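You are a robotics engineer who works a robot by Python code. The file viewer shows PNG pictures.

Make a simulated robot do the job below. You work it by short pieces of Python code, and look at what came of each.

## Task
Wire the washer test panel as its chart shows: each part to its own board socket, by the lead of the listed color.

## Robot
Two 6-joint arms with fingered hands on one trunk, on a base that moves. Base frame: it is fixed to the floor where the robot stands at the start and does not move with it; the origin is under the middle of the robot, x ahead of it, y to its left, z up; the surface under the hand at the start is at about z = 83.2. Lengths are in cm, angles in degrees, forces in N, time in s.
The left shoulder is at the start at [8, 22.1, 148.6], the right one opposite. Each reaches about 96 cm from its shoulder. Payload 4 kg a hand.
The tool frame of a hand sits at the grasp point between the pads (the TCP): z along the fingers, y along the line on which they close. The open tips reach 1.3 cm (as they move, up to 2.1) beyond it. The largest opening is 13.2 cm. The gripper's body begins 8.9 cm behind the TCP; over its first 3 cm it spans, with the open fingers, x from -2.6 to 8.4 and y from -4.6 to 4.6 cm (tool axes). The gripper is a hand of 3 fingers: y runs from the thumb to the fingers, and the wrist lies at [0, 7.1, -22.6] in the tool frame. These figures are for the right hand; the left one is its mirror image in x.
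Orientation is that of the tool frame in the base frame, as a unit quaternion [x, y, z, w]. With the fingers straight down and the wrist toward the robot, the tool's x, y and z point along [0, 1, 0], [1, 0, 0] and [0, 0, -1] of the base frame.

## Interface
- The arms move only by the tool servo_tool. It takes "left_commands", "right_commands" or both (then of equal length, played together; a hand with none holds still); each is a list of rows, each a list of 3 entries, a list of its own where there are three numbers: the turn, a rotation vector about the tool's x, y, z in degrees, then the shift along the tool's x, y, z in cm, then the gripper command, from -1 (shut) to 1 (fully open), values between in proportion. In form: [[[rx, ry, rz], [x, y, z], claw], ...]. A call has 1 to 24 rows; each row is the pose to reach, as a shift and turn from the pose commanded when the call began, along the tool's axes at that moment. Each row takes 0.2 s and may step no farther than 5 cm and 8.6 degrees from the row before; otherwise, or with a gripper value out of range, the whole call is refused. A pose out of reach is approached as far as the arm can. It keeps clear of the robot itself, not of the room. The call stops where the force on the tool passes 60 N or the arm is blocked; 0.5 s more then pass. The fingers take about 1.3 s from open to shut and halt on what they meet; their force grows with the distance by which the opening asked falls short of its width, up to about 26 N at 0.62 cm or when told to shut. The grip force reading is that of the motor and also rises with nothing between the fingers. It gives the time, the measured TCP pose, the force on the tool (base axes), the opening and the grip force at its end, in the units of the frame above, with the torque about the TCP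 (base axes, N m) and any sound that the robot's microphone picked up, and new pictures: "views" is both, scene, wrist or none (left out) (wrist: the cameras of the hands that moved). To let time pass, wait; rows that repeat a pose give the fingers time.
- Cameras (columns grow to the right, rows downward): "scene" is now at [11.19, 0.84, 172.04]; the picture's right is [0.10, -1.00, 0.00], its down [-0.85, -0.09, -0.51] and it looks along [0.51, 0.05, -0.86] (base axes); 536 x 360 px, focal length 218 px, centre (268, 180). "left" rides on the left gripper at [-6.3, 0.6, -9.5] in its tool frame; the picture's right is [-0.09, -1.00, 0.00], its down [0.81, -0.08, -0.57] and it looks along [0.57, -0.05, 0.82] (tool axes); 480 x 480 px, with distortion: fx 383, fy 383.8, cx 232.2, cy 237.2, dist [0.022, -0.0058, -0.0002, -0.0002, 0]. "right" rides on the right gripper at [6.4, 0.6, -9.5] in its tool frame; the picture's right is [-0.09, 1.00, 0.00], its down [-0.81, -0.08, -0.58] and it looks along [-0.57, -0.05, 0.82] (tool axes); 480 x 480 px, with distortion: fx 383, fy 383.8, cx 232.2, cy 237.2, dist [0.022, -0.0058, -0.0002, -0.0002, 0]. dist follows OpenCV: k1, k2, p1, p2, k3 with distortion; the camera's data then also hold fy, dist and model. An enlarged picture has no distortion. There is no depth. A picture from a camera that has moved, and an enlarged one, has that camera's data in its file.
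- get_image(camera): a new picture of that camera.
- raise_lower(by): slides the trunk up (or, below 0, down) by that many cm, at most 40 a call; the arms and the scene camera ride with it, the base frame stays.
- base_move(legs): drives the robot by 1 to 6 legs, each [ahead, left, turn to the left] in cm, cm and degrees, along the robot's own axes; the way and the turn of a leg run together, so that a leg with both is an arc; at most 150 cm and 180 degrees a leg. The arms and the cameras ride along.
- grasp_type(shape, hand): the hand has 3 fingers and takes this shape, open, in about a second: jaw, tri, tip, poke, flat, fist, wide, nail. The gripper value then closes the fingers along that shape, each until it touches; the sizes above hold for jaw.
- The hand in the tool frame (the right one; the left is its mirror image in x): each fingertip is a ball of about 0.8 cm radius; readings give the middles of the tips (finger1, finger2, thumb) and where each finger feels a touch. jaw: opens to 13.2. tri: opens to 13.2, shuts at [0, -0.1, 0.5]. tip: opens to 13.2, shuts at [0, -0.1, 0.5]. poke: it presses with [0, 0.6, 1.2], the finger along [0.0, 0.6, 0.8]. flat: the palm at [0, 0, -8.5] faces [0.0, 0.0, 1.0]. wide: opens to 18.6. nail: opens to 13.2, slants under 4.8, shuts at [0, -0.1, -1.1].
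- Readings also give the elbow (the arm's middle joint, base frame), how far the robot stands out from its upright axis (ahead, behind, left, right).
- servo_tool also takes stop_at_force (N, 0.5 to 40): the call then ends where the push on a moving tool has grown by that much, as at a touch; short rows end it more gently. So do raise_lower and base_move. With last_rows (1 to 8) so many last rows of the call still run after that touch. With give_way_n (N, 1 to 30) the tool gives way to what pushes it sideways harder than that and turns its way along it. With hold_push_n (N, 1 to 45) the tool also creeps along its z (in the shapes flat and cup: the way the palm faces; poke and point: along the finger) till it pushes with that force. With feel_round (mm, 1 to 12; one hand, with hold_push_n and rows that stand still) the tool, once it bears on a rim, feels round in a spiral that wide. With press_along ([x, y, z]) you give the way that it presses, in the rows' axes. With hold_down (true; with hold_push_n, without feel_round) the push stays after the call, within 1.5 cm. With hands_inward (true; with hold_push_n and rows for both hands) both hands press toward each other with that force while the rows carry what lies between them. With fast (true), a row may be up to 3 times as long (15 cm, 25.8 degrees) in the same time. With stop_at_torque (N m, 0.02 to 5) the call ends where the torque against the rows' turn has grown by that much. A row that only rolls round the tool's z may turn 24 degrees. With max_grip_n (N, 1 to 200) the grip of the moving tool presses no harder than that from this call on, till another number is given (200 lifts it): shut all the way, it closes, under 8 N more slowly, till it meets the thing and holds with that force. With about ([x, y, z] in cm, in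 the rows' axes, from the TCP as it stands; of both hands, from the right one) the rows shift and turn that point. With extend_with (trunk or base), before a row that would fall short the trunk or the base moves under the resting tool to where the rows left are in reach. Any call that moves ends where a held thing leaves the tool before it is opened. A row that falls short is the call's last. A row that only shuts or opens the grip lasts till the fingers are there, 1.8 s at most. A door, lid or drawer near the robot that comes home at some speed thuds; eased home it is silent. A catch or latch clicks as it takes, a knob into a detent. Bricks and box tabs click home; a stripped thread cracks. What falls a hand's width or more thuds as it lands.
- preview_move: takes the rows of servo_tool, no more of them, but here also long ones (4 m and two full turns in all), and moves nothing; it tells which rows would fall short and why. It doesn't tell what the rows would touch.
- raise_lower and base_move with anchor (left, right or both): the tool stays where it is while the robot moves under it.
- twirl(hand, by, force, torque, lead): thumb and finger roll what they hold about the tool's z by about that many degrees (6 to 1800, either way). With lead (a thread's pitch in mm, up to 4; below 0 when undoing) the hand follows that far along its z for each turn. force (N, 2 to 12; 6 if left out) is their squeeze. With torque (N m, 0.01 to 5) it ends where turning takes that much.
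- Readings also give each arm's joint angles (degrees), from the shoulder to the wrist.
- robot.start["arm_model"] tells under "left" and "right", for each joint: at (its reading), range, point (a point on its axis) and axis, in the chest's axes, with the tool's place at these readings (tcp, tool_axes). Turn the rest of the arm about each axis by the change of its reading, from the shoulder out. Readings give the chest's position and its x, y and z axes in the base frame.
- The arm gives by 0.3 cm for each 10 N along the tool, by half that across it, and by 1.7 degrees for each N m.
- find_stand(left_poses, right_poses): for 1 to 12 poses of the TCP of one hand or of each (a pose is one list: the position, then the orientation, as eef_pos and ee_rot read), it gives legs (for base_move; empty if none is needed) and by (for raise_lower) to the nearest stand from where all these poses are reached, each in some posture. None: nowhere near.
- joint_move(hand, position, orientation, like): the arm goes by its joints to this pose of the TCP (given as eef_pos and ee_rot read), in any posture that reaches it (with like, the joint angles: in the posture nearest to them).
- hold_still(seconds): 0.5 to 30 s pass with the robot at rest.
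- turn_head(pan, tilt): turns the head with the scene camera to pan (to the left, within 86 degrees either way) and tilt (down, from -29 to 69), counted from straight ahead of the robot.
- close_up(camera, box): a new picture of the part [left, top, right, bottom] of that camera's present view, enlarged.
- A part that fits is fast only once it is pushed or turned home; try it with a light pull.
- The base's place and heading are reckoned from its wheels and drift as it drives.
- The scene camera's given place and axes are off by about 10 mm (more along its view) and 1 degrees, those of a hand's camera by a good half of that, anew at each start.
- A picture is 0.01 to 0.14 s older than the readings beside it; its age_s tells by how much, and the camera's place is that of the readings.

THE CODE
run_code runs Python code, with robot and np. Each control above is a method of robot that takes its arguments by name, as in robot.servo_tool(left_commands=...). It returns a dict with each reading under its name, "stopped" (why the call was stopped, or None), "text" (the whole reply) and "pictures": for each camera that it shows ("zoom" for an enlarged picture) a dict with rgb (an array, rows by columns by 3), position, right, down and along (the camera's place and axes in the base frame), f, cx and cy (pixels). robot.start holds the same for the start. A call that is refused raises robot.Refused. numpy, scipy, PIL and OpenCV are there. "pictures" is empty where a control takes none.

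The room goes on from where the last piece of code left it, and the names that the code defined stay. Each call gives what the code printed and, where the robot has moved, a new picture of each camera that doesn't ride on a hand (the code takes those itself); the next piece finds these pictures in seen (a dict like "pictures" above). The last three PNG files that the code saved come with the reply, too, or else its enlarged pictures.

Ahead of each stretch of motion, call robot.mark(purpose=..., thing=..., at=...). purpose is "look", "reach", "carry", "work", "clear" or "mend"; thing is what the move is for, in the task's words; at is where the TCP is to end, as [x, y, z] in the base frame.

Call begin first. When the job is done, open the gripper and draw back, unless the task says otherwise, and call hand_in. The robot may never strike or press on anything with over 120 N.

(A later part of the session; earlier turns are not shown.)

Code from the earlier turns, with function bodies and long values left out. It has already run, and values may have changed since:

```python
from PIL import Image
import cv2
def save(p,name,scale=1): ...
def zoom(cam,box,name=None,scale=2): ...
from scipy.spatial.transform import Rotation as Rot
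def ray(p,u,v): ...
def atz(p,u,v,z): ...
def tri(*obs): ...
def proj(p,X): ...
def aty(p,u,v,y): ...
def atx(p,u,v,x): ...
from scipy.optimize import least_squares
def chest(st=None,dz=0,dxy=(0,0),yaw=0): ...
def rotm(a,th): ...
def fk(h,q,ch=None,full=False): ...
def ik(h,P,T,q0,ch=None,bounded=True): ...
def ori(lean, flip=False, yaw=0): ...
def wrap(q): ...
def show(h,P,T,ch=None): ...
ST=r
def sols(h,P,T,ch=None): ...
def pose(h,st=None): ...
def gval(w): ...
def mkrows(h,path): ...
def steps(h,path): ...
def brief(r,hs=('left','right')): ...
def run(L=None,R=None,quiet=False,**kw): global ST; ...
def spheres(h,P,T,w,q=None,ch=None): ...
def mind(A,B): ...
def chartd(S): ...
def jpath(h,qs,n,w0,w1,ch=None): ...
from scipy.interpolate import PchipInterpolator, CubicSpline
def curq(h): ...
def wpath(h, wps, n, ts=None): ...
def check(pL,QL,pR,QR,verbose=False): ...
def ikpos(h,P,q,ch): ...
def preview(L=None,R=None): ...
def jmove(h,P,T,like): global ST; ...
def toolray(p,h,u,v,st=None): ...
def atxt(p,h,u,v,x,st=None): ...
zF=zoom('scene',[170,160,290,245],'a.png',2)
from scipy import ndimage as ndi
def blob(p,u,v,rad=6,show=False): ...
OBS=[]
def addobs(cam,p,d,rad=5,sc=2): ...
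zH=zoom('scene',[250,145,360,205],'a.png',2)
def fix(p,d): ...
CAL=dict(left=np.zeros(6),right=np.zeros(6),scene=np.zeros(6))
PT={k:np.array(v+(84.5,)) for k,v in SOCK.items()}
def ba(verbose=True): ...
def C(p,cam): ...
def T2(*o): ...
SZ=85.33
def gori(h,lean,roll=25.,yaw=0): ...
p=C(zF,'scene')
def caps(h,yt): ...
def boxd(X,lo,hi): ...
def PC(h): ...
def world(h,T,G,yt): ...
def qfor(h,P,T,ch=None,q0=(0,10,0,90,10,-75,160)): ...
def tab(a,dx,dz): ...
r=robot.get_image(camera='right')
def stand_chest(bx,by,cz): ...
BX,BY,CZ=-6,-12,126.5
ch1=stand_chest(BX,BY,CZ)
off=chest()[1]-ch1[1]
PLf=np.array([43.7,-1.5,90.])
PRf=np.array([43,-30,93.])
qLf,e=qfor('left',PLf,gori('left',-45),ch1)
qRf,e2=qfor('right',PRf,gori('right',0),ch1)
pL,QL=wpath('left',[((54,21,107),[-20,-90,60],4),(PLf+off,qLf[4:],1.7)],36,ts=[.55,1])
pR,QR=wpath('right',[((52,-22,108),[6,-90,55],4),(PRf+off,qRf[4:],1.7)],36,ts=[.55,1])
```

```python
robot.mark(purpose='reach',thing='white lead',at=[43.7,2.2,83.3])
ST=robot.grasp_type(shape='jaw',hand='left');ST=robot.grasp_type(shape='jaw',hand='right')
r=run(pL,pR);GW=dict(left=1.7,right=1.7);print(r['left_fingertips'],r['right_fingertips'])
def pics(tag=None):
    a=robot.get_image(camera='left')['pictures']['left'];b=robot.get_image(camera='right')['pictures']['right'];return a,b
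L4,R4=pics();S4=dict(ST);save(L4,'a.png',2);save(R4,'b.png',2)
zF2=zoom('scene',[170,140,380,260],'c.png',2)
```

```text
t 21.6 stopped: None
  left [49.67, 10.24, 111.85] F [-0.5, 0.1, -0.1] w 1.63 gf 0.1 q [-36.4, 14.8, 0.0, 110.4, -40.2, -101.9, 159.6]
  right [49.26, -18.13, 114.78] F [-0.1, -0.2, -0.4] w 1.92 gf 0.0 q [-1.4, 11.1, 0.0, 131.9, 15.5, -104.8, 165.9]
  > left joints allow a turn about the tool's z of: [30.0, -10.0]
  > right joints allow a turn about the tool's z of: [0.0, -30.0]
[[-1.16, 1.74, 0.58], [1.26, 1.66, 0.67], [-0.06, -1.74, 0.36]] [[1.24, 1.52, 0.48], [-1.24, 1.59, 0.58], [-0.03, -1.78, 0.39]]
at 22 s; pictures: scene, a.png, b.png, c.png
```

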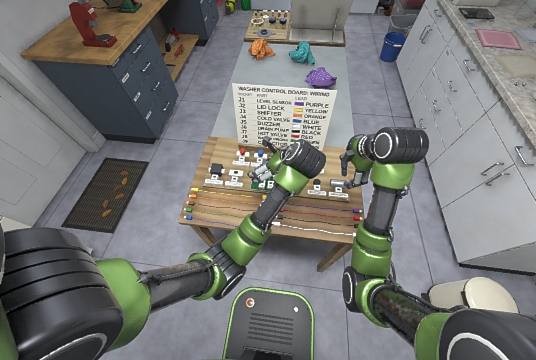

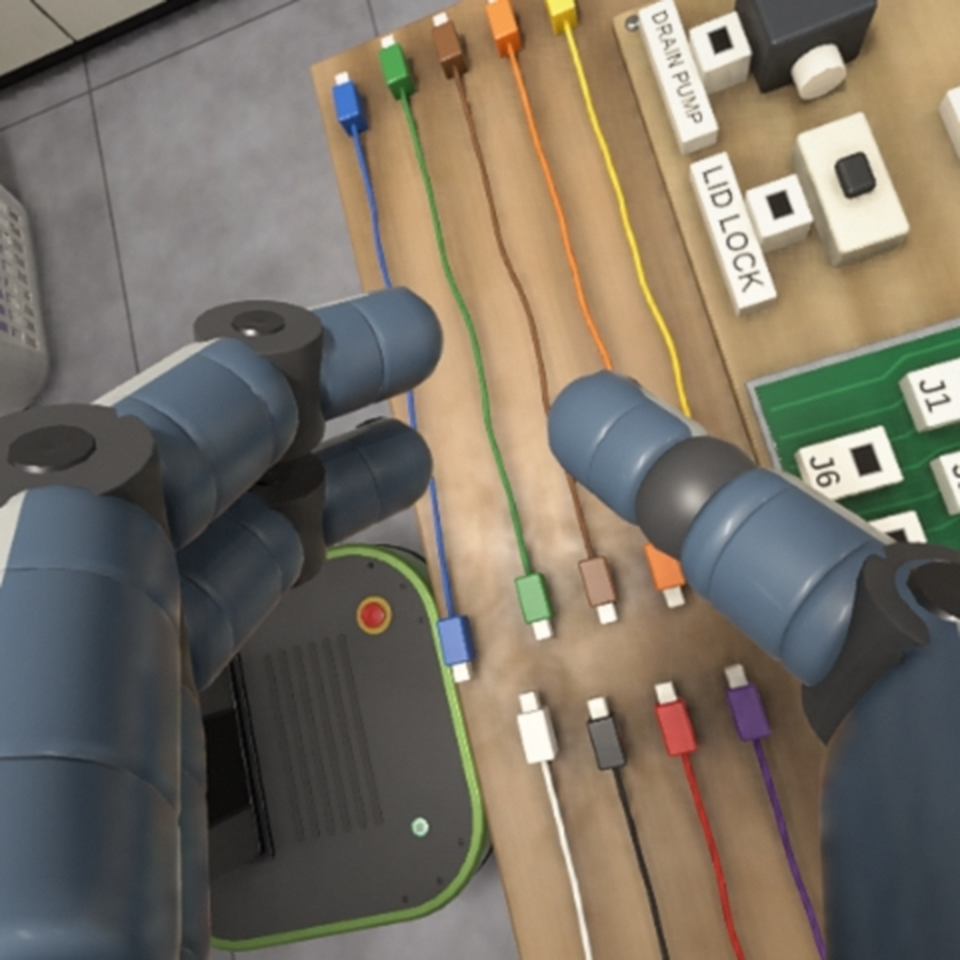

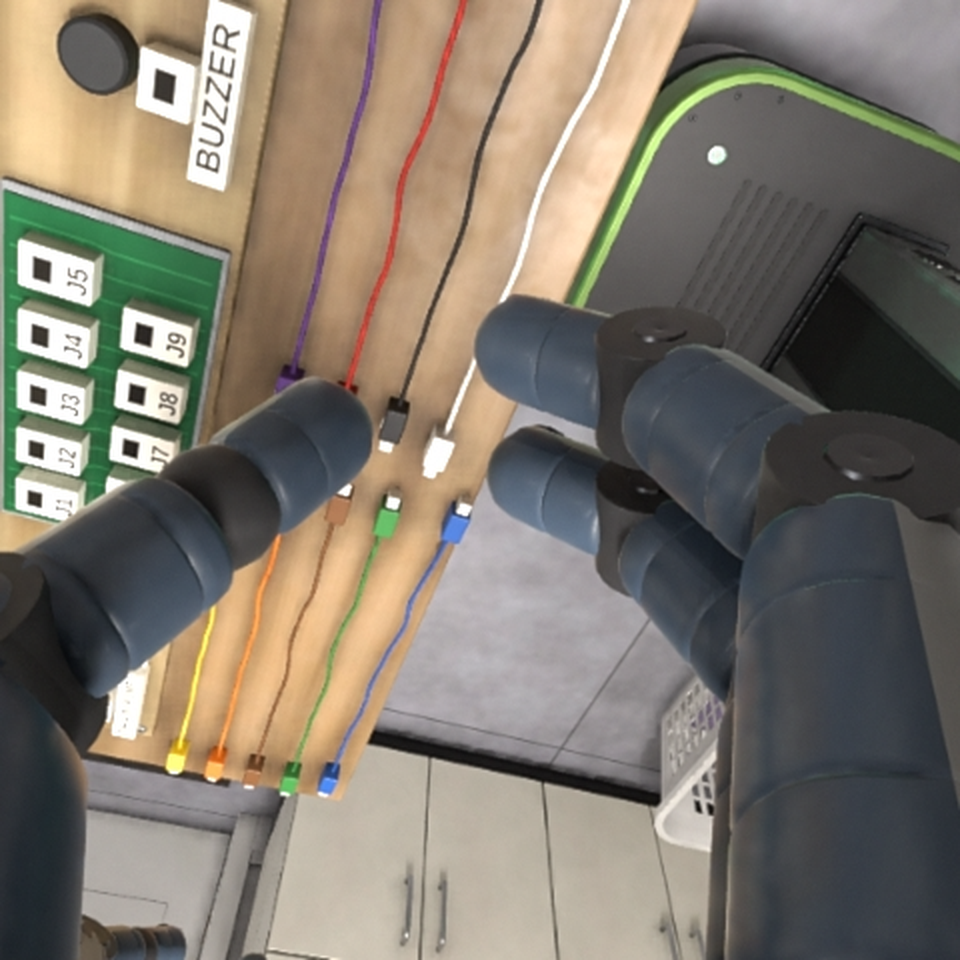

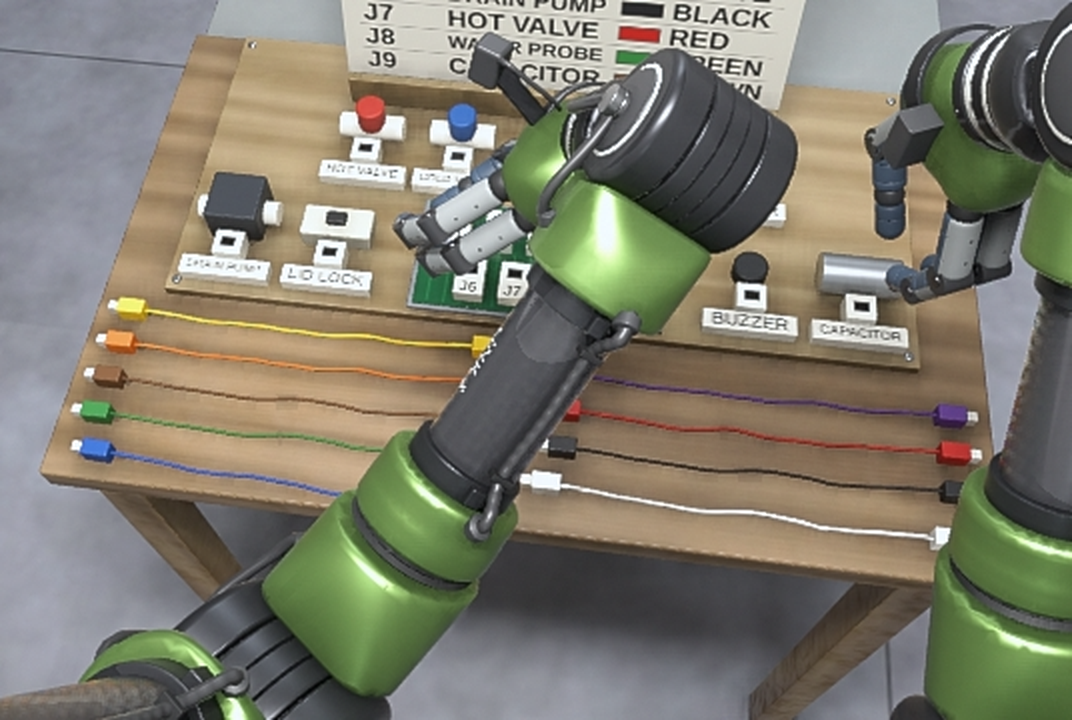

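```python
def autoobs(cam,p,names,rad=5):
    q=C(p,cam);k=[]
    for n in names:
        uv=proj(q,PT[n]);b=blob(p,uv[0],uv[1],rad)
        if b is not None and np.linalg.norm(b[0]-uv)<8: OBS.append((cam,p,n,b[0]));k.append((n,np.round(b[0]-uv,1).tolist()))
    print(cam,k)
PT['drain']=np.array([62,33.1,SZ])
autoobs('left',L4,['drain','lid','J6'],7);autoobs('right',R4,['buzz','J5','J4','J3','J2','J1','J9','J8','J7'],5)
autoobs('scene',zF2,['drain','lid','hot','buzz','cap'],3)
def tipfit(p,c,r,a0,a1):
    im=cv2.GaussianBlur(np.asarray(p['rgb']).astype(np.float32),(0,0),.7);pts=[]
    for a in np.radians(np.linspace(a0,a1,25)):
        rs=np.arange(r-5,r+5,.25);xs=c[0]+rs*np.cos(a);ys=c[1]+rs*np.sin(a)
        v=ndi.map_coordinates(im[...,0],[ys,xs],order=1);k=np.argmax(np.gradient(v));pts.append((xs[k],ys[k]))
    pts=np.array(pts);D=np.array([ray(p,*x)[1] for x in pts]);A=np.array([p['right'],p['down'],p['along']])
    D=D@A.T
    def f(x):
        d=np.r_[x[:2],1];d/=np.linalg.norm(d);return (np.arccos(D@d)-x[2])*383
    s=least_squares(f,[(c[0]-p['cx'])/383,(c[1]-p['cy'])/383,.07],loss='soft_l1',f_scale=.5)
    d=np.r_[s.x[:2],1];d/=np.linalg.norm(d);return d,s.x[2],np.abs(s.fun).mean()
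TIPS=[]
for h,p,L in(('left',L4,[((385,345),56,-70,80),((385,467),47,-50,90),((603,428),55,130,280)]),('right',R4,[((530,347),54,100,260),((537,476),48,110,250),((318,432),54,-90,60)])):
    P,T=pose(h,S4);q=C(p,h);A=np.array([q['right'],q['down'],q['along']]).T
    for (c,r_,a0,a1),t in zip(L,S4[h+'_fingertips']):
        d,al,e=tipfit(p,np.array(c)/2,r_/2,a0,a1);o=T.T@(q['position']-P);dt=T.T@A@d
        k=(np.array(t)-o)@dt;print(h,t,'seen',o+dt*k,'radius',round(k*np.sin(al),2),round(e,2));TIPS.append((h,p,P+T@np.array(t),d))
print('basket',atz(C(L4,'left'),20,150,20),atz(C(L4,'left'),20,190,0),atz(C(R4,'right'),335,410,25),atz(C(R4,'right'),350,345,0))
p=C(seen['scene'],'scene');print('bin',atz(p,428,305,25),atz(p,428,305,5))
```

```text
left [('drain', [3.1, -2.2]), ('lid', [3.8, -0.7]), ('J6', [4.5, 0.3])]
right [('buzz', [-2.4, -6.0]), ('J5', [-2.8, -4.5]), ('J4', [-2.7, -4.4]), ('J3', [-2.9, -4.2]), ('J2', [-2.5, -3.7]), ('J1', [-2.6, -3.5]), ('J9', [-2.2, -4.2]), ('J8', [-2.2, -4.0]), ('J7', [-2.0, -3.5])]
scene [('drain', [-0.9, -0.2]), ('lid', [-0.4, -0.1]), ('hot', [-0.1, -0.1]), ('buzz', [-0.4, -0.3]), ('cap', [0.7, -0.3])]
left [-1.16, 1.74, 0.58] seen [-1.13  1.32  0.6 ] radius 0.78 0.23
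code23:19: RuntimeWarning: invalid value encountered in arccos
  d=np.r_[x[:2],1];d/=np.linalg.norm(d);return (np.arccos(D@d)-x[2])*383
left [1.26, 1.66, 0.67] seen [1.22 1.33 0.72] radius 0.79 0.66
left [-0.06, -1.74, 0.36] seen [-0.1  -2.07  0.3 ] radius 0.87 0.45
right [1.24, 1.52, 0.48] seen [1.4  1.6  0.55] radius 0.8 0.33
right [-1.24, 1.59, 0.58] seen [-0.97  1.6   0.76] radius 0.81 0.18
right [-0.03, -1.78, 0.39] seen [ 0.23 -1.78  0.54] radius 0.88 0.52
basket [-32.74  78.97  20.  ] [-51.72  76.38   0.  ] [-47.02 116.91  25.  ] [-52.12  99.76   0.  ]
bin [ 26.84 -88.45  25.  ] [  28.88 -100.74    5.  ]
at 22 s; pictures: none, as the robot has not moved
```

```python
def ba(verbose=True):
    names=sorted({o[2] for o in OBS})
    def unpack(x):
        return dict(left=x[:6],right=x[6:12],scene=x[12:18]),{n:np.r_[x[19+2*i:21+2*i],x[18]] for i,n in enumerate(names)}
    def f(x):
        c,p=unpack(x);r=[];cache={}
        for cam,pic,n,uv in OBS:
            if id(pic) not in cache: cache[id(pic)]=fix(pic,c[cam])
            e=(proj(cache[id(pic)],p[n])-uv)/pic['f']*np.linalg.norm(p[n]-pic['position']);r+=list(e/.05)
        for h,pic,X,d in TIPS:
            q=fix(pic,c[h]);v=np.array([q['right'],q['down'],q['along']])@(X-q['position']);r+=list((v-d*(v@d))/.07)
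        return np.r_[r,x[:3]/.4,x[3:6]/.6,x[6:9]/.4,x[9:12]/.6,x[12:15]/1.0,x[15:18]/1]
    x0=np.r_[CAL['left'],CAL['right'],CAL['scene'],PT['J5'][2],np.concatenate([PT[n][:2] for n in names])]
    s=least_squares(f,x0,loss='soft_l1',f_scale=2);c,p=unpack(s.x);CAL.update(c);PT.update(p)
    sd=np.sqrt(np.diag(np.linalg.inv(s.jac.T@s.jac)))
    if verbose:
        print(CAL,'sd',sd[:21]);print({k:np.round(v,2).tolist() for k,v in p.items()})
        e=np.linalg.norm(s.fun[:2*len(OBS)].reshape(-1,2),axis=1)*.05;print('res cm',np.round(e,2));print('tips',s.fun[2*len(OBS):2*len(OBS)+3*len(TIPS)].reshape(-1,3)*.07)
ba()
for n,a,b in [('white',(537,737),(437,448)),('black',(607,743),(393,419)),('green',(534,599),(388,519)),('blue',(456,641),(458,525)),('blue2',(346,103),(328,779)),('green2',(393,64),(290,779))]:
    print(n,T2((L4,'left',*a),(R4,'right',*b)))
```

```text
{'left': array([-0.43,  0.32, -0.39, -0.27, -0.09,  0.01]), 'right': array([ 0.59,  0.37, -0.28,  0.21, -0.3 , -0.21]), 'scene': array([ 0.74,  0.66,  1.51,  0.91, -1.7 , -1.17])} sd [0.06 0.06 0.08 0.13 0.13 0.12 0.04 0.05 0.06 0.06 0.06 0.06 0.55 0.56 0.15 0.32 0.3  0.08 0.04 0.04 0.04]
{'J1': [67.09, 12.69, 85.64], 'J2': [67.11, 8.71, 85.64], 'J3': [67.13, 4.75, 85.64], 'J4': [67.14, 0.76, 85.64], 'J5': [67.13, -3.22, 85.64], 'J6': [61.75, 10.68, 85.64], 'J7': [61.75, 6.69, 85.64], 'J8': [61.76, 2.72, 85.64], 'J9': [61.77, -1.24, 85.64], 'buzz': [62.11, -14.12, 85.64], 'cap': [62.14, -23.53, 85.64], 'cold': [73.96, 13.71, 85.64], 'drain': [61.98, 33.04, 85.64], 'hot': [74.01, 22.71, 85.64], 'level': [73.99, 4.77, 85.64], 'lid': [61.99, 23.59, 85.64], 'shifter': [73.98, -13.08, 85.64], 'water': [73.96, -4.17, 85.64]}
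res cm [0.11 0.03 0.02 0.01 0.01 0.02 0.05 0.02 0.03 0.01 0.02 0.02 0.02 0.04 0.01 0.01 0.03 0.04 0.01 0.04 0.03 0.02 0.01 0.01 0.02 0.04 0.06 0.03 0.02 0.03 0.06
 0.03 0.02 0.01 0.01 0.   0.02 0.   0.03 0.01 0.02 0.01 0.04 0.02 0.02 0.03 0.01 0.   0.02 0.01 0.01 0.01 0.01 0.02 0.05 0.06 0.03 0.07 0.04]
tips [[-0.07 -0.03 -0.01]
 [ 0.01  0.02  0.  ]
 [-0.04 -0.03  0.01]
 [-0.11 -0.06 -0.  ]
 [-0.04  0.04  0.  ]
 [ 0.02  0.01  0.  ]]
white (array([43.73,  1.75, 83.55]), 0.05)
black (array([46.99,  0.75, 83.33]), 0.03)
green (array([45.21,  8.34, 83.58]), 0.08)
blue (array([40.58,  7.25, 83.52]), 0.15)
blue2 (array([41.72, 39.95, 83.03]), 0.05)
green2 (array([45.05, 41.35, 82.87]), 0.0)
at 22 s; pictures: none, as the robot has not moved
```

```python
robot.mark(purpose='reach',thing='white lead',at=[43.7,1.8,83.4])
def bmove(dx,dy,**kw):
    global ST
    r=robot.base_move(legs=[[float(dx),float(dy),0.]],**kw);ST=r;print('base',r['robot x, y, heading'],r['stopped']);return r
def trunk(by,**kw):
    global ST
    r=robot.raise_lower(by=float(by),**kw);ST=r;print('chest',r['chest position'],r['stopped']);return r
bmove(-6,-11.8);r=trunk(-22);brief(r)
L5,R5=pics();S5=dict(ST);save(L5,'a.png',2);save(R5,'b.png',2)
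zS5=zoom('scene',[130,70,400,250],'c.png',2)
```

```text
base [-6.01, -11.61, -0.1] None
chest [-5.6, -11.26, 126.71] None
t 26.6 stopped: None
  left [43.75, -1.1, 89.84] F [0.7, 0.5, -0.7] w 1.63 gf 0.0 q [-36.5, 14.7, 0.0, 110.2, -40.3, -101.8, 159.8]
  right [43.47, -29.58, 92.79] F [-0.4, -0.7, 0.6] w 1.92 gf 0.0 q [-1.4, 10.9, 0.0, 131.8, 15.4, -104.4, 165.7]
at 27 s; pictures: scene, a.png, b.png, c.png
```

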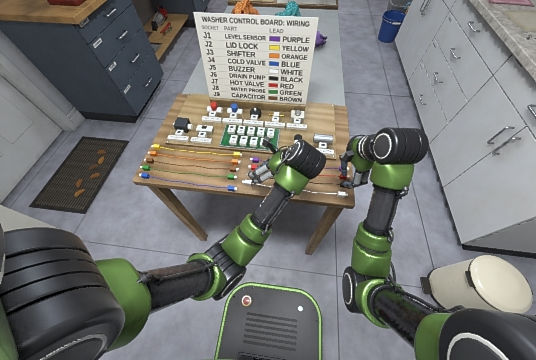

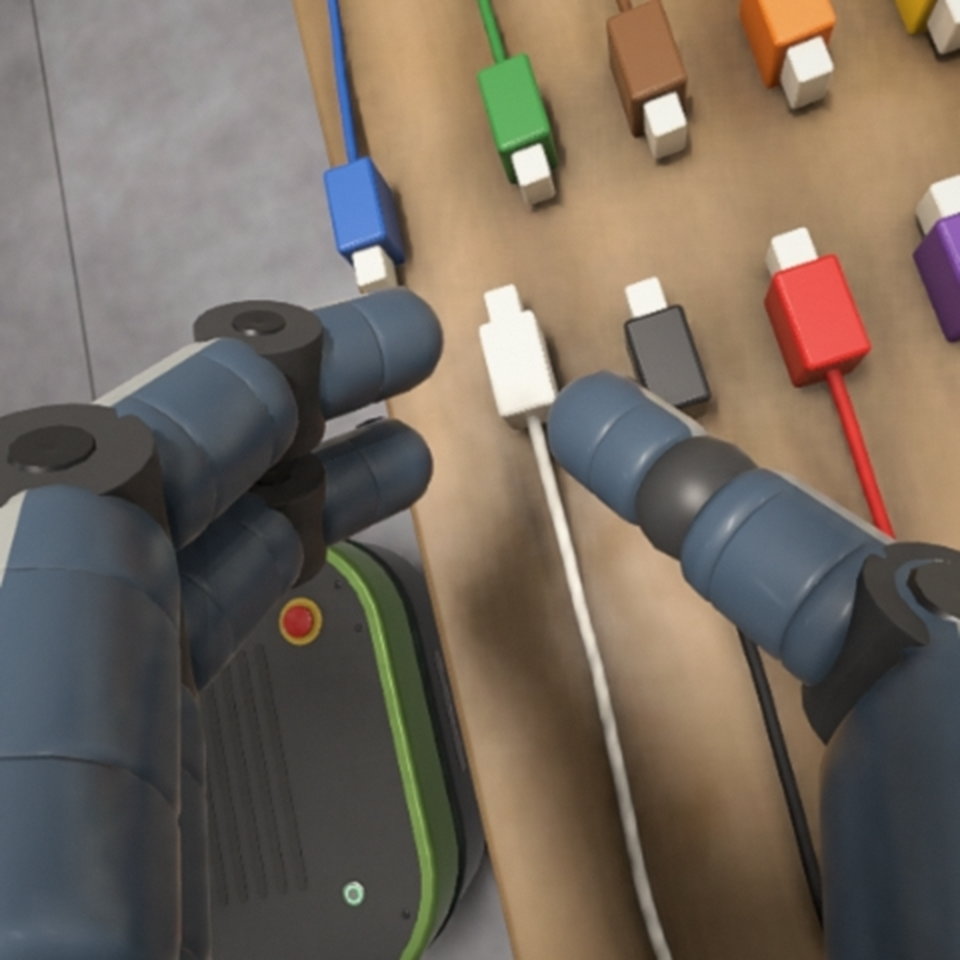

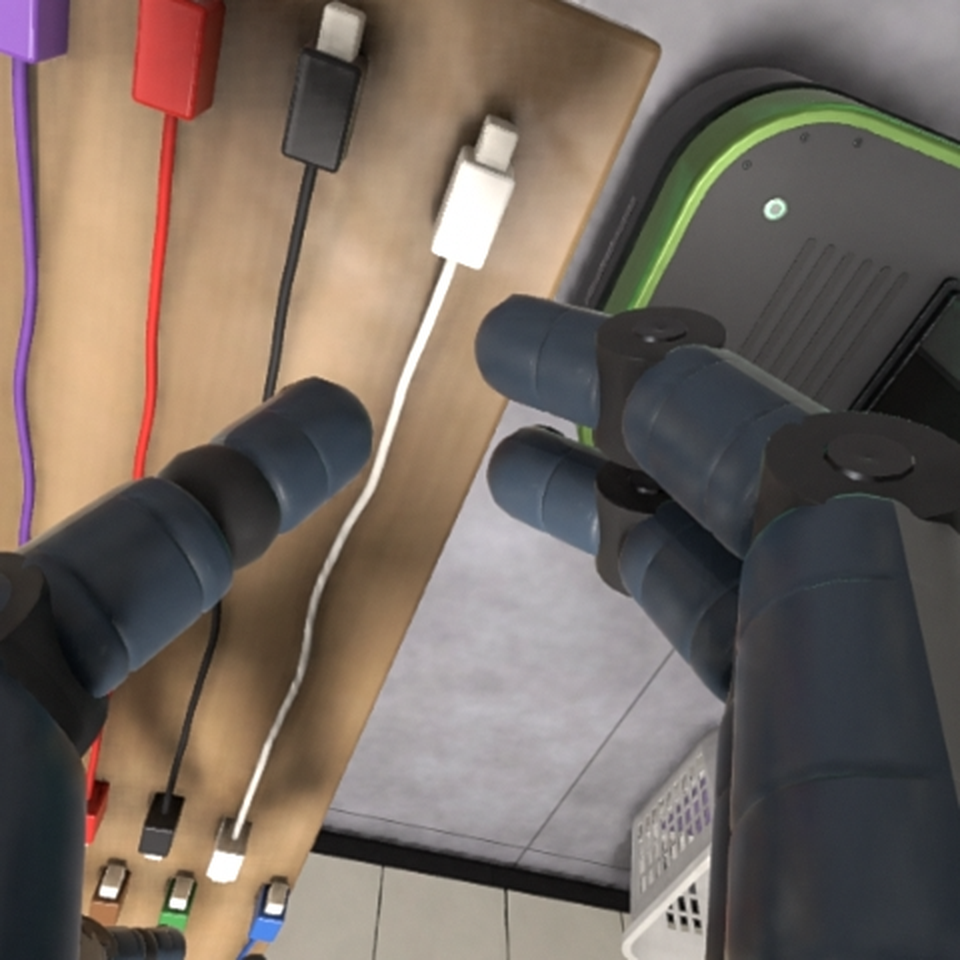

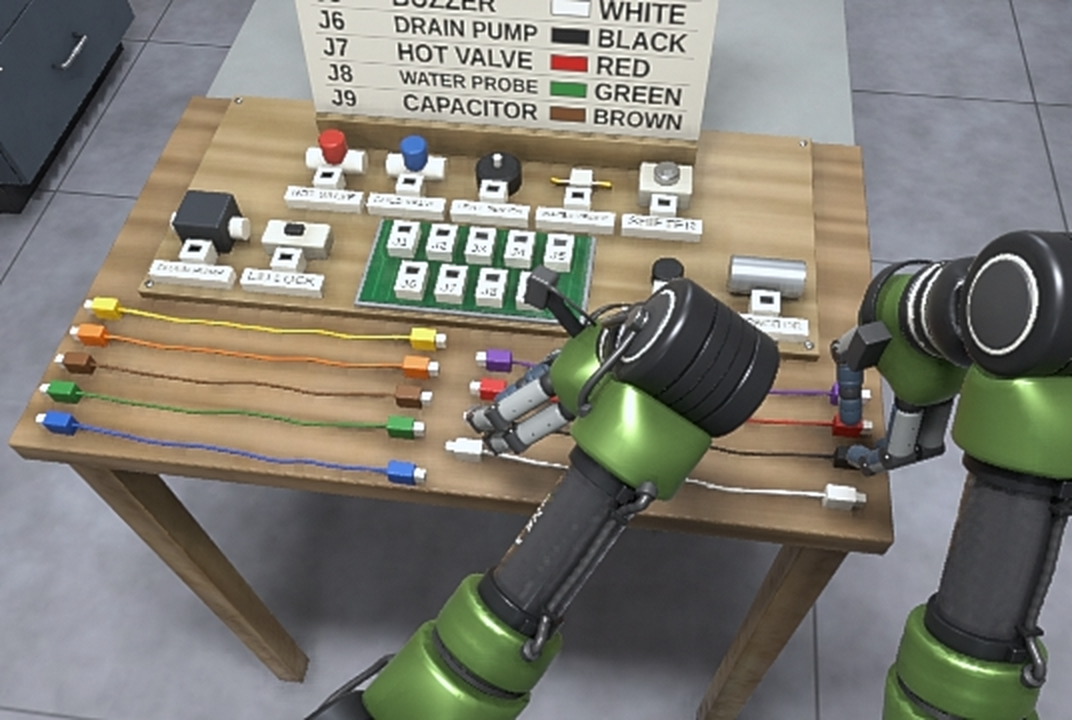

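```python
DIM=np.array([2.4,1.6,1.2,.9,1.2,.8]) # body s,h,n ; nose s,h,n
def plug_edges(dim):
    E=[]
    for lo,hi,tag in(((0,-dim[1]/2,-dim[2]/2),(dim[0],dim[1]/2,dim[2]/2),0),((-dim[3],-dim[4]/2,-dim[5]/2),(0,dim[4]/2,dim[5]/2),1)):
        B=np.array([lo,hi])
        for ax in range(3):
            o=[i for i in range(3) if i!=ax]
            for i in(0,1):
                for j in(0,1):
                    a=np.zeros(3);a[o[0]]=B[i,o[0]];a[o[1]]=B[j,o[1]];b=a.copy();a[ax]=lo[ax];b[ax]=hi[ax]
                    n1=np.zeros(3);n1[o[0]]=2*i-1;n2=np.zeros(3);n2[o[1]]=2*j-1
                    E.append((a,b,n1,n2,tag))
    return E
def projN(p,X):
    d=X-p['position'];z=d@p['along'];x=d@p['right']/z;y=d@p['down']/z
    if p.get('dist') is not None:
        k=p['dist'];r2=x*x+y*y;s=1+k[0]*r2+k[1]*r2*r2;x=x*s;y=y*s
    return np.c_[p['cx']+p['f']*x,p['cy']+p.get('fy',p['f'])*y]
def hidden(X,o,lo,hi):
    d=o-X;t1=(lo-X)/d;t2=(hi-X)/d;tn=np.minimum(t1,t2).max(1);tf=np.maximum(t1,t2).min(1);return (tf>np.maximum(tn,0)+1e-3)
TS=np.linspace(.15,.85,7)
def samples(O,Rm,dim,p,sel=None):
    o=Rm.T@(p['position']-O);out=[];E=plug_edges(dim);keep=[]
    if sel is None:
        for k,(a,b,n1,n2,tag) in enumerate(E):
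            v1=(o-a)@n1>0;v2=(o-a)@n2>0
            if not(v1 or v2) or (tag==1 and a[0]==0 and b[0]==0): continue
            X=a+np.outer(TS,b-a)
            if tag==1: hid=hidden(X,o,np.array([0,-dim[1]/2,-dim[2]/2]),np.array([dim[0],dim[1]/2,dim[2]/2]))
            else: hid=hidden(X,o,np.array([-dim[3],-dim[4]/2,-dim[5]/2]),np.array([0,dim[4]/2,dim[5]/2]))
            for t,hd in zip(TS,hid):
                if not hd: keep.append((k,t,v1!=v2))
        sel=keep
    X=np.array([E[k][0]+t*(E[k][1]-E[k][0]) for k,t,s in sel]);D=np.array([E[k][1]-E[k][0] for k,t,s in sel])
    return X@Rm.T+O,D@Rm.T,sel
def fingerpts(h,st):
    P,T=pose(h,st);F=st[h+'_fingertips'];pts=[]
    for i,t in enumerate(F):
        t=np.array(t);sg=1 if i<2 else -1
        l=[(t,.85),(t+[0,sg*1.35,-1.6],.95),(np.array([t[0],sg*4.2,-4.1]),1.15),(np.array([t[0],sg*3,-9]),1.2)]
        for (a,ra),(b,rb) in zip(l[:-1],l[1:]):
            for s in np.linspace(0,1,7): pts.append(np.r_[P+T@(a*(1-s)+b*s),ra*(1-s)+rb*s+(.05 if i==2 else 0)])
    return np.array(pts)
def occl(X,o,FP,slack=0.):
    if FP is None: return np.zeros(len(X),bool)
    d=X-o;Ln=np.linalg.norm(d,axis=1);d=d/Ln[:,None];c=FP[:,:3]-o;t=np.clip(d@c.T,0,Ln[:,None])
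    dist=np.linalg.norm(d[:,None,:]*t[...,None]-c[None],axis=2);return (dist<FP[:,3]+slack).any(1)
def fitplug(views,O,Rm,sig,FP=None,dim=None,freedim=False,rng=(.35,.2,.1,.07),name=None):
    # views: corrected pictures; sig: prior sd of [shift xyz (cm), turn xyz (deg)] in base axes
    dim=(DIM if dim is None else dim).copy();O0=np.array(O,float);R0_=Rm.copy();x=np.zeros(12);sig=np.r_[sig,[.2 if freedim else 1e-4]*6]
    st=lambda x:(O0+x[:3],Rot.from_rotvec(np.radians(x[3:6])).as_matrix()@R0_,dim+x[6:])
    ims=[cv2.GaussianBlur(np.sqrt(np.asarray(p['rgb']).astype(np.float32))*16,(0,0),1.0) for p in views]
    for rg in rng:
        data=[]
        for p,im in zip(views,ims):
            O,Rm,dm=st(x);X,D,sel=samples(O,Rm,dm,p);uv=projN(p,X);t=projN(p,X+.02*D)-uv;t/=np.linalg.norm(t,axis=1)[:,None];nr=np.c_[-t[:,1],t[:,0]]
            ppc=p['f']/np.linalg.norm(O-p['position']);rs=np.arange(-rg*ppc-1,rg*ppc+1.01,.5)
            xs=uv[:,0,None]+nr[:,0,None]*rs;ys=uv[:,1,None]+nr[:,1,None]*rs
            v=np.stack([ndi.map_coordinates(im[...,c],[ys,xs],order=1,mode='nearest') for c in range(3)],-1)
            g=np.linalg.norm(np.gradient(v,axis=1),axis=2)*2;gw=g*np.exp(-.5*(rs/(rg*ppc*1.2+1))**2);k=gw.argmax(1);gm=g[np.arange(len(k)),k]
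            w=np.clip(gm/8,0,1)*np.array([1 if s else .45 for _,_,s in sel])*(~occl(X,p['position'],FP,.03))*(k>0)*(k<len(rs)-1)
            w*=(uv[:,0]>2)&(uv[:,1]>2)&(uv[:,0]<im.shape[1]-3)&(uv[:,1]<im.shape[0]-3)
            data.append((p,sel,uv+nr*rs[k][:,None],nr,w,ppc))
        def f(y):
            xx=y*sig;O,Rm,dm=st(xx);r=[]
            for p,sel,tg,nr,w,ppc in data:
                X,_,_=samples(O,Rm,dm,p,sel);r.append(w*((projN(p,X)-tg)*nr).sum(1)/ppc/.03)
            return np.r_[np.concatenate(r),y]
        s=least_squares(f,x/sig,loss='cauchy',f_scale=1.2,max_nfev=15);x=s.x*sig
    O,Rm,dm=st(x);r=s.fun[:-12];w=np.concatenate([d[4] for d in data]);q=(float(np.mean(np.abs(r[w>.3]/w[w>.3])<1.5)),int((w>.3).sum()))
    ov=[]
    for p,sel,tg,nr,w,ppc in data:
        im=cv2.resize(np.asarray(p['rgb']).astype('uint8'),None,fx=1,fy=1).copy();uv=projN(p,samples(O,Rm,dm,p,sel)[0])
        for a,ww in zip(uv,w): cv2.circle(im,(int(round(a[0])),int(round(a[1]))),1,(0,255,0) if ww>.3 else (255,0,255),-1)
        ov.append(im)
    if name: Image.fromarray(np.hstack([cv2.resize(o,(int(o.shape[1]*480/o.shape[0]),480)) for o in ov])).save(name)
    return O,Rm,dm,q,ov
def lying(sgn,yaw=0): # nose to +y (sgn 1) or to -y (sgn -1); columns s,h,n
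    es=np.array([0,-sgn,0.]);eh=np.array([0,0,1.]);return rotm([0,0,1],np.radians(yaw))@np.c_[es,eh,np.cross(es,eh)]
def zat(cam,X,half=2.6,ref=None):
    ref=ref or robot.get_image(camera=cam)['pictures'][cam];q=C(ref,cam);uv=proj(q,X);H,W=ref['rgb'].shape[:2]
    r_=max(half*q['f']/np.linalg.norm(X-q['position']),40 if cam!='scene' else 30);ru=r_*(W/H)
    u=np.clip(uv[0],ru,W-ru);v=np.clip(uv[1],r_,H-r_)
    return C(robot.close_up(camera=cam,box=[int(u-ru),int(v-r_),int(u+ru),int(v+r_)])['pictures']['zoom'],cam)
def show(ovs,name='a.png',cols=3):
    ovs=[cv2.resize(o,(int(o.shape[1]*480/o.shape[0]),480))[:,:] for o in ovs];ovs=[o[:,(o.shape[1]-480)//2:(o.shape[1]-480)//2+480] for o in ovs]
    cols=min(cols,len(ovs))
    while len(ovs)%cols: ovs.append(np.zeros((480,480,3),'uint8'))
    Image.fromarray(np.vstack([np.hstack(ovs[i:i+cols]) for i in range(0,len(ovs),cols)])).save(name)
FPL=fingerpts('left',ST);FPR=fingerpts('right',ST);OV=[]
for n,cam,(u,v),sg in [('red','left',(820,315),1),('green','left',(510,100),-1),('white','left',(520,365),1),('white2','right',(472,215),-1),('black2','right',(320,110),-1)]:
    c=atz(C(L5 if cam=='left' else R5,cam),u/2,v/2,83.7);O=c+[0,sg*1.2,-.8];z=zat(cam,c-[0,0,.8])
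    O,Rm,dm,q,ov=fitplug([z],O,lying(sg),[.5,.5,1e-3,1e-3,1e-3,8],np.vstack([FPL,FPR]),freedim=True);OV+=ov
    print(n,O,np.degrees(np.arctan2(-Rm[0,0]*-sg,Rm[1,0]*-sg)).round(1),dm,q)
show(OV)
```

```text
red [50.3  2.2 82.9] -0.2 [2.29 1.9  1.28 0.93 1.14 0.76] (0.9431818181818182, 88)
green [45.24  7.35 82.9 ] -0.0 [2.52 1.44 1.37 0.82 1.02 0.8 ] (0.9761904761904762, 84)
white [43.64  3.24 82.9 ] -1.0 [2.33 1.66 1.37 0.89 1.18 0.77] (0.9512195121951219, 82)
white2 [ 42.94 -31.4   82.9 ] -1.0 [2.31 1.8  1.36 0.93 1.26 0.77] (0.9320388349514563, 103)
black2 [ 47.07 -32.32  82.9 ] -1.7 [2.44 0.21 1.39 1.12 0.02 0.9 ] (0.8764044943820225, 89)
at 27 s; pictures: a.png
```

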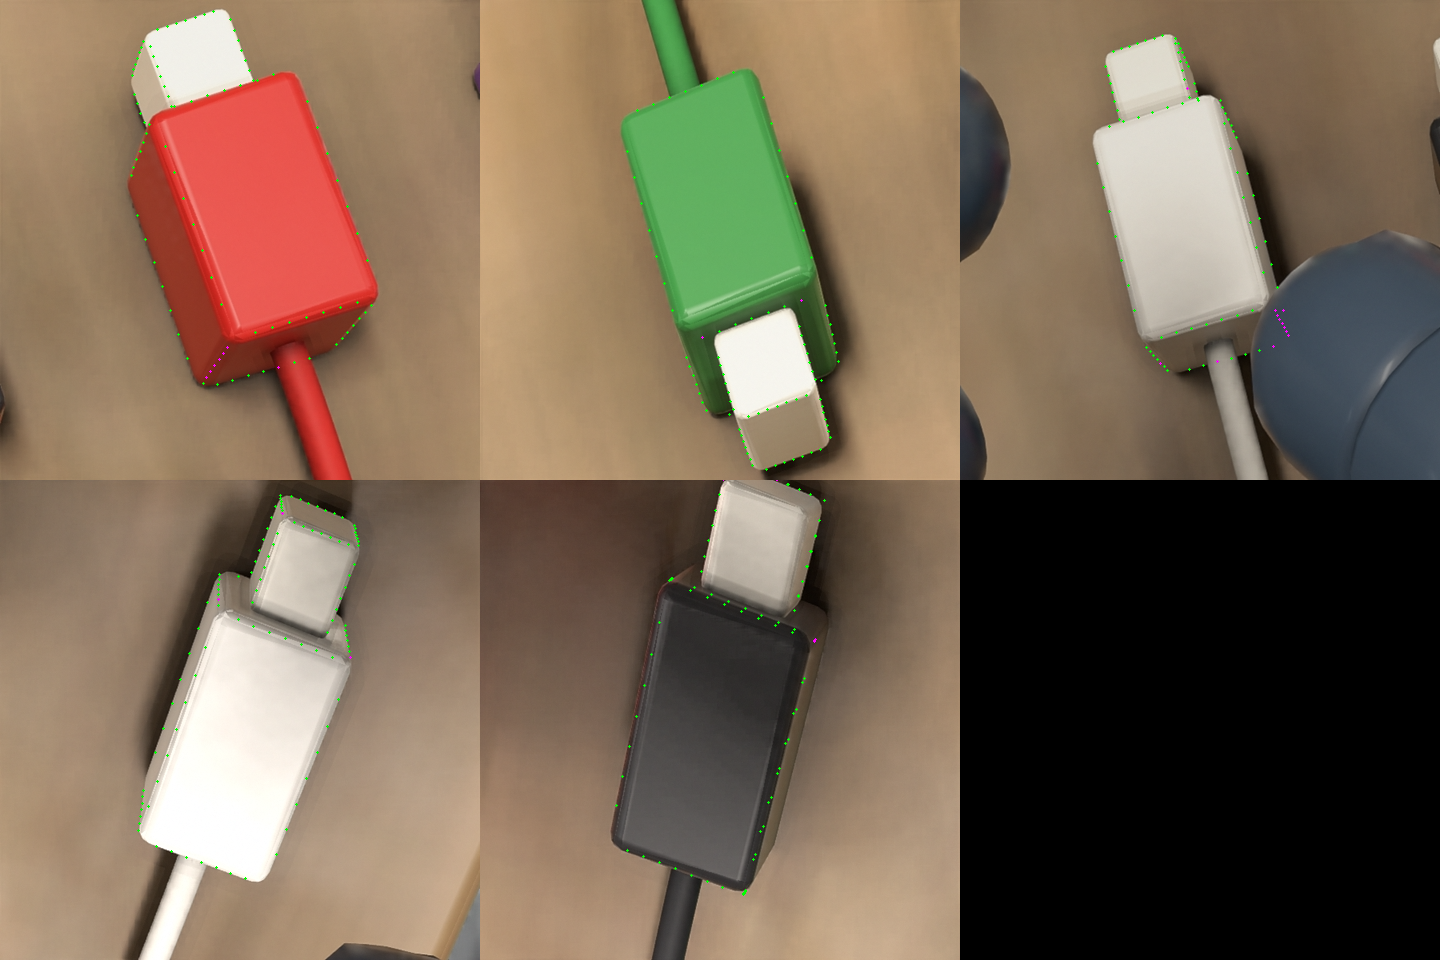

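```python
DIM=np.array([2.36,1.76,1.36,.9,1.17,.77]);OV=[]
FP=np.vstack([FPL,FPR])
for n,O,sg in [('red',(50.3,2.2,82.9),1),('green',(45.24,7.35,82.9),-1),('white',(43.64,3.24,82.9),1),('brown',(48.55,7.35,82.9),-1)]:
    O=np.array(O);c=O-[0,sg*.8,0];v=[zat('left',c)]
    o,Rm,dm,q,ov=fitplug(v,O,lying(sg),[.5,.5,.4,1e-3,1e-3,8],FP);OV+=ov;print(n,'one view',o,q)
    if n!='red':
        o,Rm,dm,q,ov=fitplug(v+[zat('right',c)],O,lying(sg),[.5,.5,.4,1e-3,1e-3,8],FP);OV+=ov[1:];print(n,'two',o,q)
o,Rm,dm,q,ov=fitplug([zat('right',np.array([42.9,-30.5,82.9]))],[42.94,-31.4,82.9],lying(-1),[.5,.5,.4,1e-3,1e-3,8],FP);OV+=ov;print('white2',o,q)
show(OV,cols=4)
for h,p,uv,x in[('left',L5,(697,492),0),('right',R5,(222,500),0),('left',L5,(258,323),-2.1),('right',R5,(660,332),2.1),('left',L5,(52,448),-2.25),('right',R5,(870,457),2.25),('right',R5,(648,488),-.3),('left',L5,(765,570),0),('right',R5,(135,580),0)]:
    print(h,uv,atxt(C(p,h),h,uv[0]/2,uv[1]/2,x))
```

```text
red one view [50.4   2.35 82.54] (0.9318181818181818, 88)
green one view [45.24  7.52 82.76] (0.8953488372093024, 86)
green two [45.26  7.35 83.1 ] (0.7012195121951219, 164)
white one view [43.63  3.28 82.77] (0.9753086419753086, 81)
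white two [43.67  3.16 83.04] (0.7062937062937062, 143)
brown one view [48.67  7.64 82.58] (0.8380952380952381, 105)
brown two [48.69  7.69 82.5 ] (0.8660714285714286, 112)
white2 [ 42.94 -31.42  82.86] (0.9423076923076923, 104)
left (697, 492) [ 0.   -2.73 -1.03]
right (222, 500) [ 0.   -2.79 -1.58]
left (258, 323) [-2.1   3.36 -1.13]
right (660, 332) [ 2.1   3.08 -1.8 ]
left (52, 448) [-2.25  4.43 -4.3 ]
right (870, 457) [ 2.25  4.18 -4.79]
right (648, 488) [-0.3   3.09 -1.6 ]
left (765, 570) [ 0.   -3.2  -2.62]
right (135, 580) [ 0.   -3.45 -3.14]
at 27 s; pictures: a.png
```

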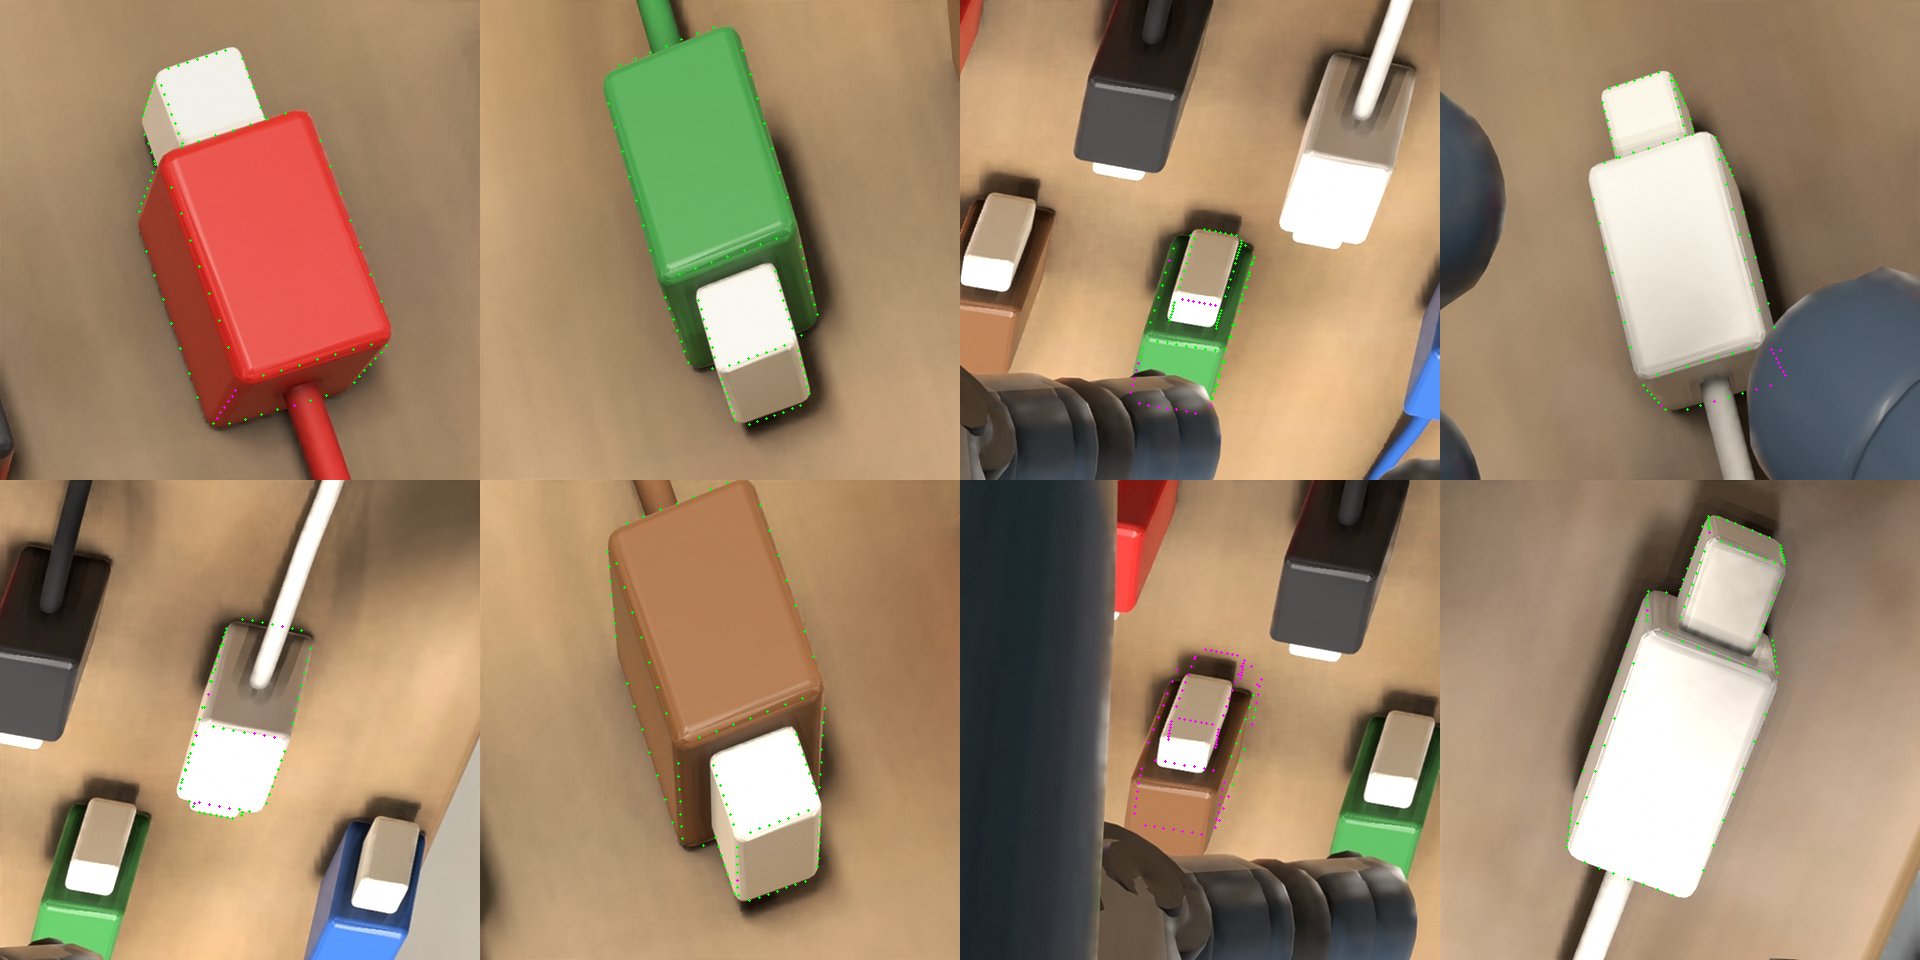

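```python
PZ=83.0
def sxh(h): return 1 if h=='right' else -1
def PC(h): return np.array([-.6*sxh(h),-.02,.46])
def pinchframe(h):
    n=np.array([-1.2*sxh(h),2.72,.17]);n/=np.linalg.norm(n);z=np.array([0,0,1.]);z=z-n*(z@n);z/=np.linalg.norm(z);return np.c_[np.cross(n,z),n,z]
def gT(h,lean,yaw=0): return ori(lean,True,yaw)@pinchframe(h).T
def tcp(h,G,T): return np.array(G,float)-T@PC(h)
def pinch(h,st=None): P,T=pose(h,st);return P+T@PC(h)
def cpath(h,wps,n=None,ts=None,v=3.,om=7.5):
    # wps: (pinch point, tool axes, width)
    P0,T0_=pose(h);X=[np.r_[P0+T0_@PC(h),0,0,0,GW[h]]]
    for G,T,w in wps: X.append(np.r_[G,Rot.from_matrix(T@T0_.T).as_rotvec(),w])
    X=np.array(X);d=np.maximum(np.linalg.norm(np.diff(X[:,:3],axis=0),axis=1)/v,np.degrees(np.linalg.norm(np.diff(X[:,3:6],axis=0),axis=1))/om)+1e-3
    ts=np.r_[0,np.cumsum(d)]/d.sum() if ts is None else np.r_[0,ts]
    F=PchipInterpolator(ts,X) if len(X)>2 else (lambda s:X[0]+(X[1]-X[0])*s)
    n=n or max(2,int(np.ceil(d.sum()*1.1)));out=[]
    for i in range(1,n+1):
        x=F(i/n);T=Rot.from_rotvec(x[3:6]).as_matrix()@T0_;out.append((tcp(h,x[:3],T),T,gval(x[6])))
    return out
def qs(h,path):
    q=curq(h);Q=[];ch=chest()
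    for P,T,g in path:
        q,e=ik(h,P,T,q,ch,False);Q.append(q)
        if e>.3: print('unreached',h,P)
    return Q
def still(h,n):
    P,T=pose(h);return [(P,T,gval(GW[h]))]*n
def go(L=None,R=None,dry=False,minh=1.,**kw):
    n=len(L or R);a=L or still('left',n);b=R or still('right',n);QL=qs('left',a) if L else [curq('left')]*n;QR=qs('right',b) if R else [curq('right')]*n
    m=[]
    for x,y,qa,qb in zip(a,b,QL,QR):
        A=spheres('left',x[0],x[1],(x[2]+1)*6.6,qa);B=spheres('right',y[0],y[1],(y[2]+1)*6.6,qb);m.append([mind(A,B),min(chartd(A),chartd(B)),np.linalg.norm(x[0]-y[0])])
    m=np.array(m);ok=m[:,0].min()>minh and m[:,1].min()>1;txt=f'n={n} hands {m[:,0].min():.1f} chart {m[:,1].min():.1f} span {m[:,2].min():.1f}-{m[:,2].max():.1f}'
    for h,p,Q in(('left',L,QL),('right',R,QR)):
        if p:
            Q=np.array(Q);s=steps(h,p);ok&=s[0]<4.95 and s[1]<8.55 and Q[:,6].max()<171 and Q[:,3].min()>20 and Q[:,3].max()<146 and Q[:,5].min()>-114.5
            txt+=f' | {h} step {s} J4 {Q[:,3].min():.0f}..{Q[:,3].max():.0f} J6>{Q[:,5].min():.0f} J7<{Q[:,6].max():.0f}'
    if dry or not ok or n>6: print(txt,'' if ok else 'NOT OK')
    if not ok: raise RuntimeError('path refused')
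    if dry: return
    if n>6 and not preview(L,R): raise RuntimeError('preview')
    r=run(L,R,**kw)
    for h,p in(('left',L),('right',R)):
        if p: GW[h]=(p[-1][2]+1)*6.6
    return r
A_=55;S0_=1.85;H0_=.4
def yawof(Rm,sg): return float(np.degrees(np.arctan2(sg*Rm[0,0],-sg*Rm[1,0])))
def pickpose(h,O,yaw,s0=None,h0=None,a=None):
    sg=1 if h=='left' else -1;Rm=lying(sg,yaw);G=np.array(O)+Rm@np.array([S0_ if s0 is None else s0,H0_ if h0 is None else h0,0]);return G,gT(h,-sg*(a or A_),yaw),Rm
OL=np.array([43.65,3.2,PZ]);G,T,Rm=pickpose('left',OL,-1)
zprev=zat('left',OL-[0,.8,0])
robot.mark(purpose='reach',thing='white lead, left plug',at=tcp('left',G,T).tolist())
go(L=cpath('left',[(G+Rm@[2.6,1.5,0],T,1.9)],n=5))
def measure(h,O,yaw,prev=(),sz=.15,name='a.png'):
    sg=1 if h=='left' else -1;z=zat(h,np.array(O)-[0,sg*.8,0]);FP=fingerpts(h,ST)
    o,Rm,dm,q,ov=fitplug([z]+list(prev),O,lying(sg,yaw),[.4,.4,sz,1e-3,1e-3,8],FP);show(ov,name);print(h,'plug',o,'yaw',round(yawof(Rm,sg),1),q);return o,yawof(Rm,sg),z
o,yw,z=measure('left',OL,-1,[zprev],sz=.4)
save(robot.get_image(camera='left')['pictures']['left'],'b.png',2)
print('pinch',pinch('left'),'wanted',G+Rm@[2.6,1.5,0])
```

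```text
t 28.1 stopped: None
  left [43.76, -1.21, 85.58] F [0.3, -0.8, -0.5] w 1.69 gf 0.1 q [-38.8, 14.7, 0.0, 98.1, -47.7, -98.6, 164.1]
  > left joints allow a turn about the tool's z of: [40.0, -10.0]
left plug [43.59  3.37 82.47] yaw -1.4 (0.9235668789808917, 157)
pinch [43.51 -1.16 84.87] wanted [43.57 -1.25 84.9 ]
at 28 s; pictures: scene, a.png, b.png
```

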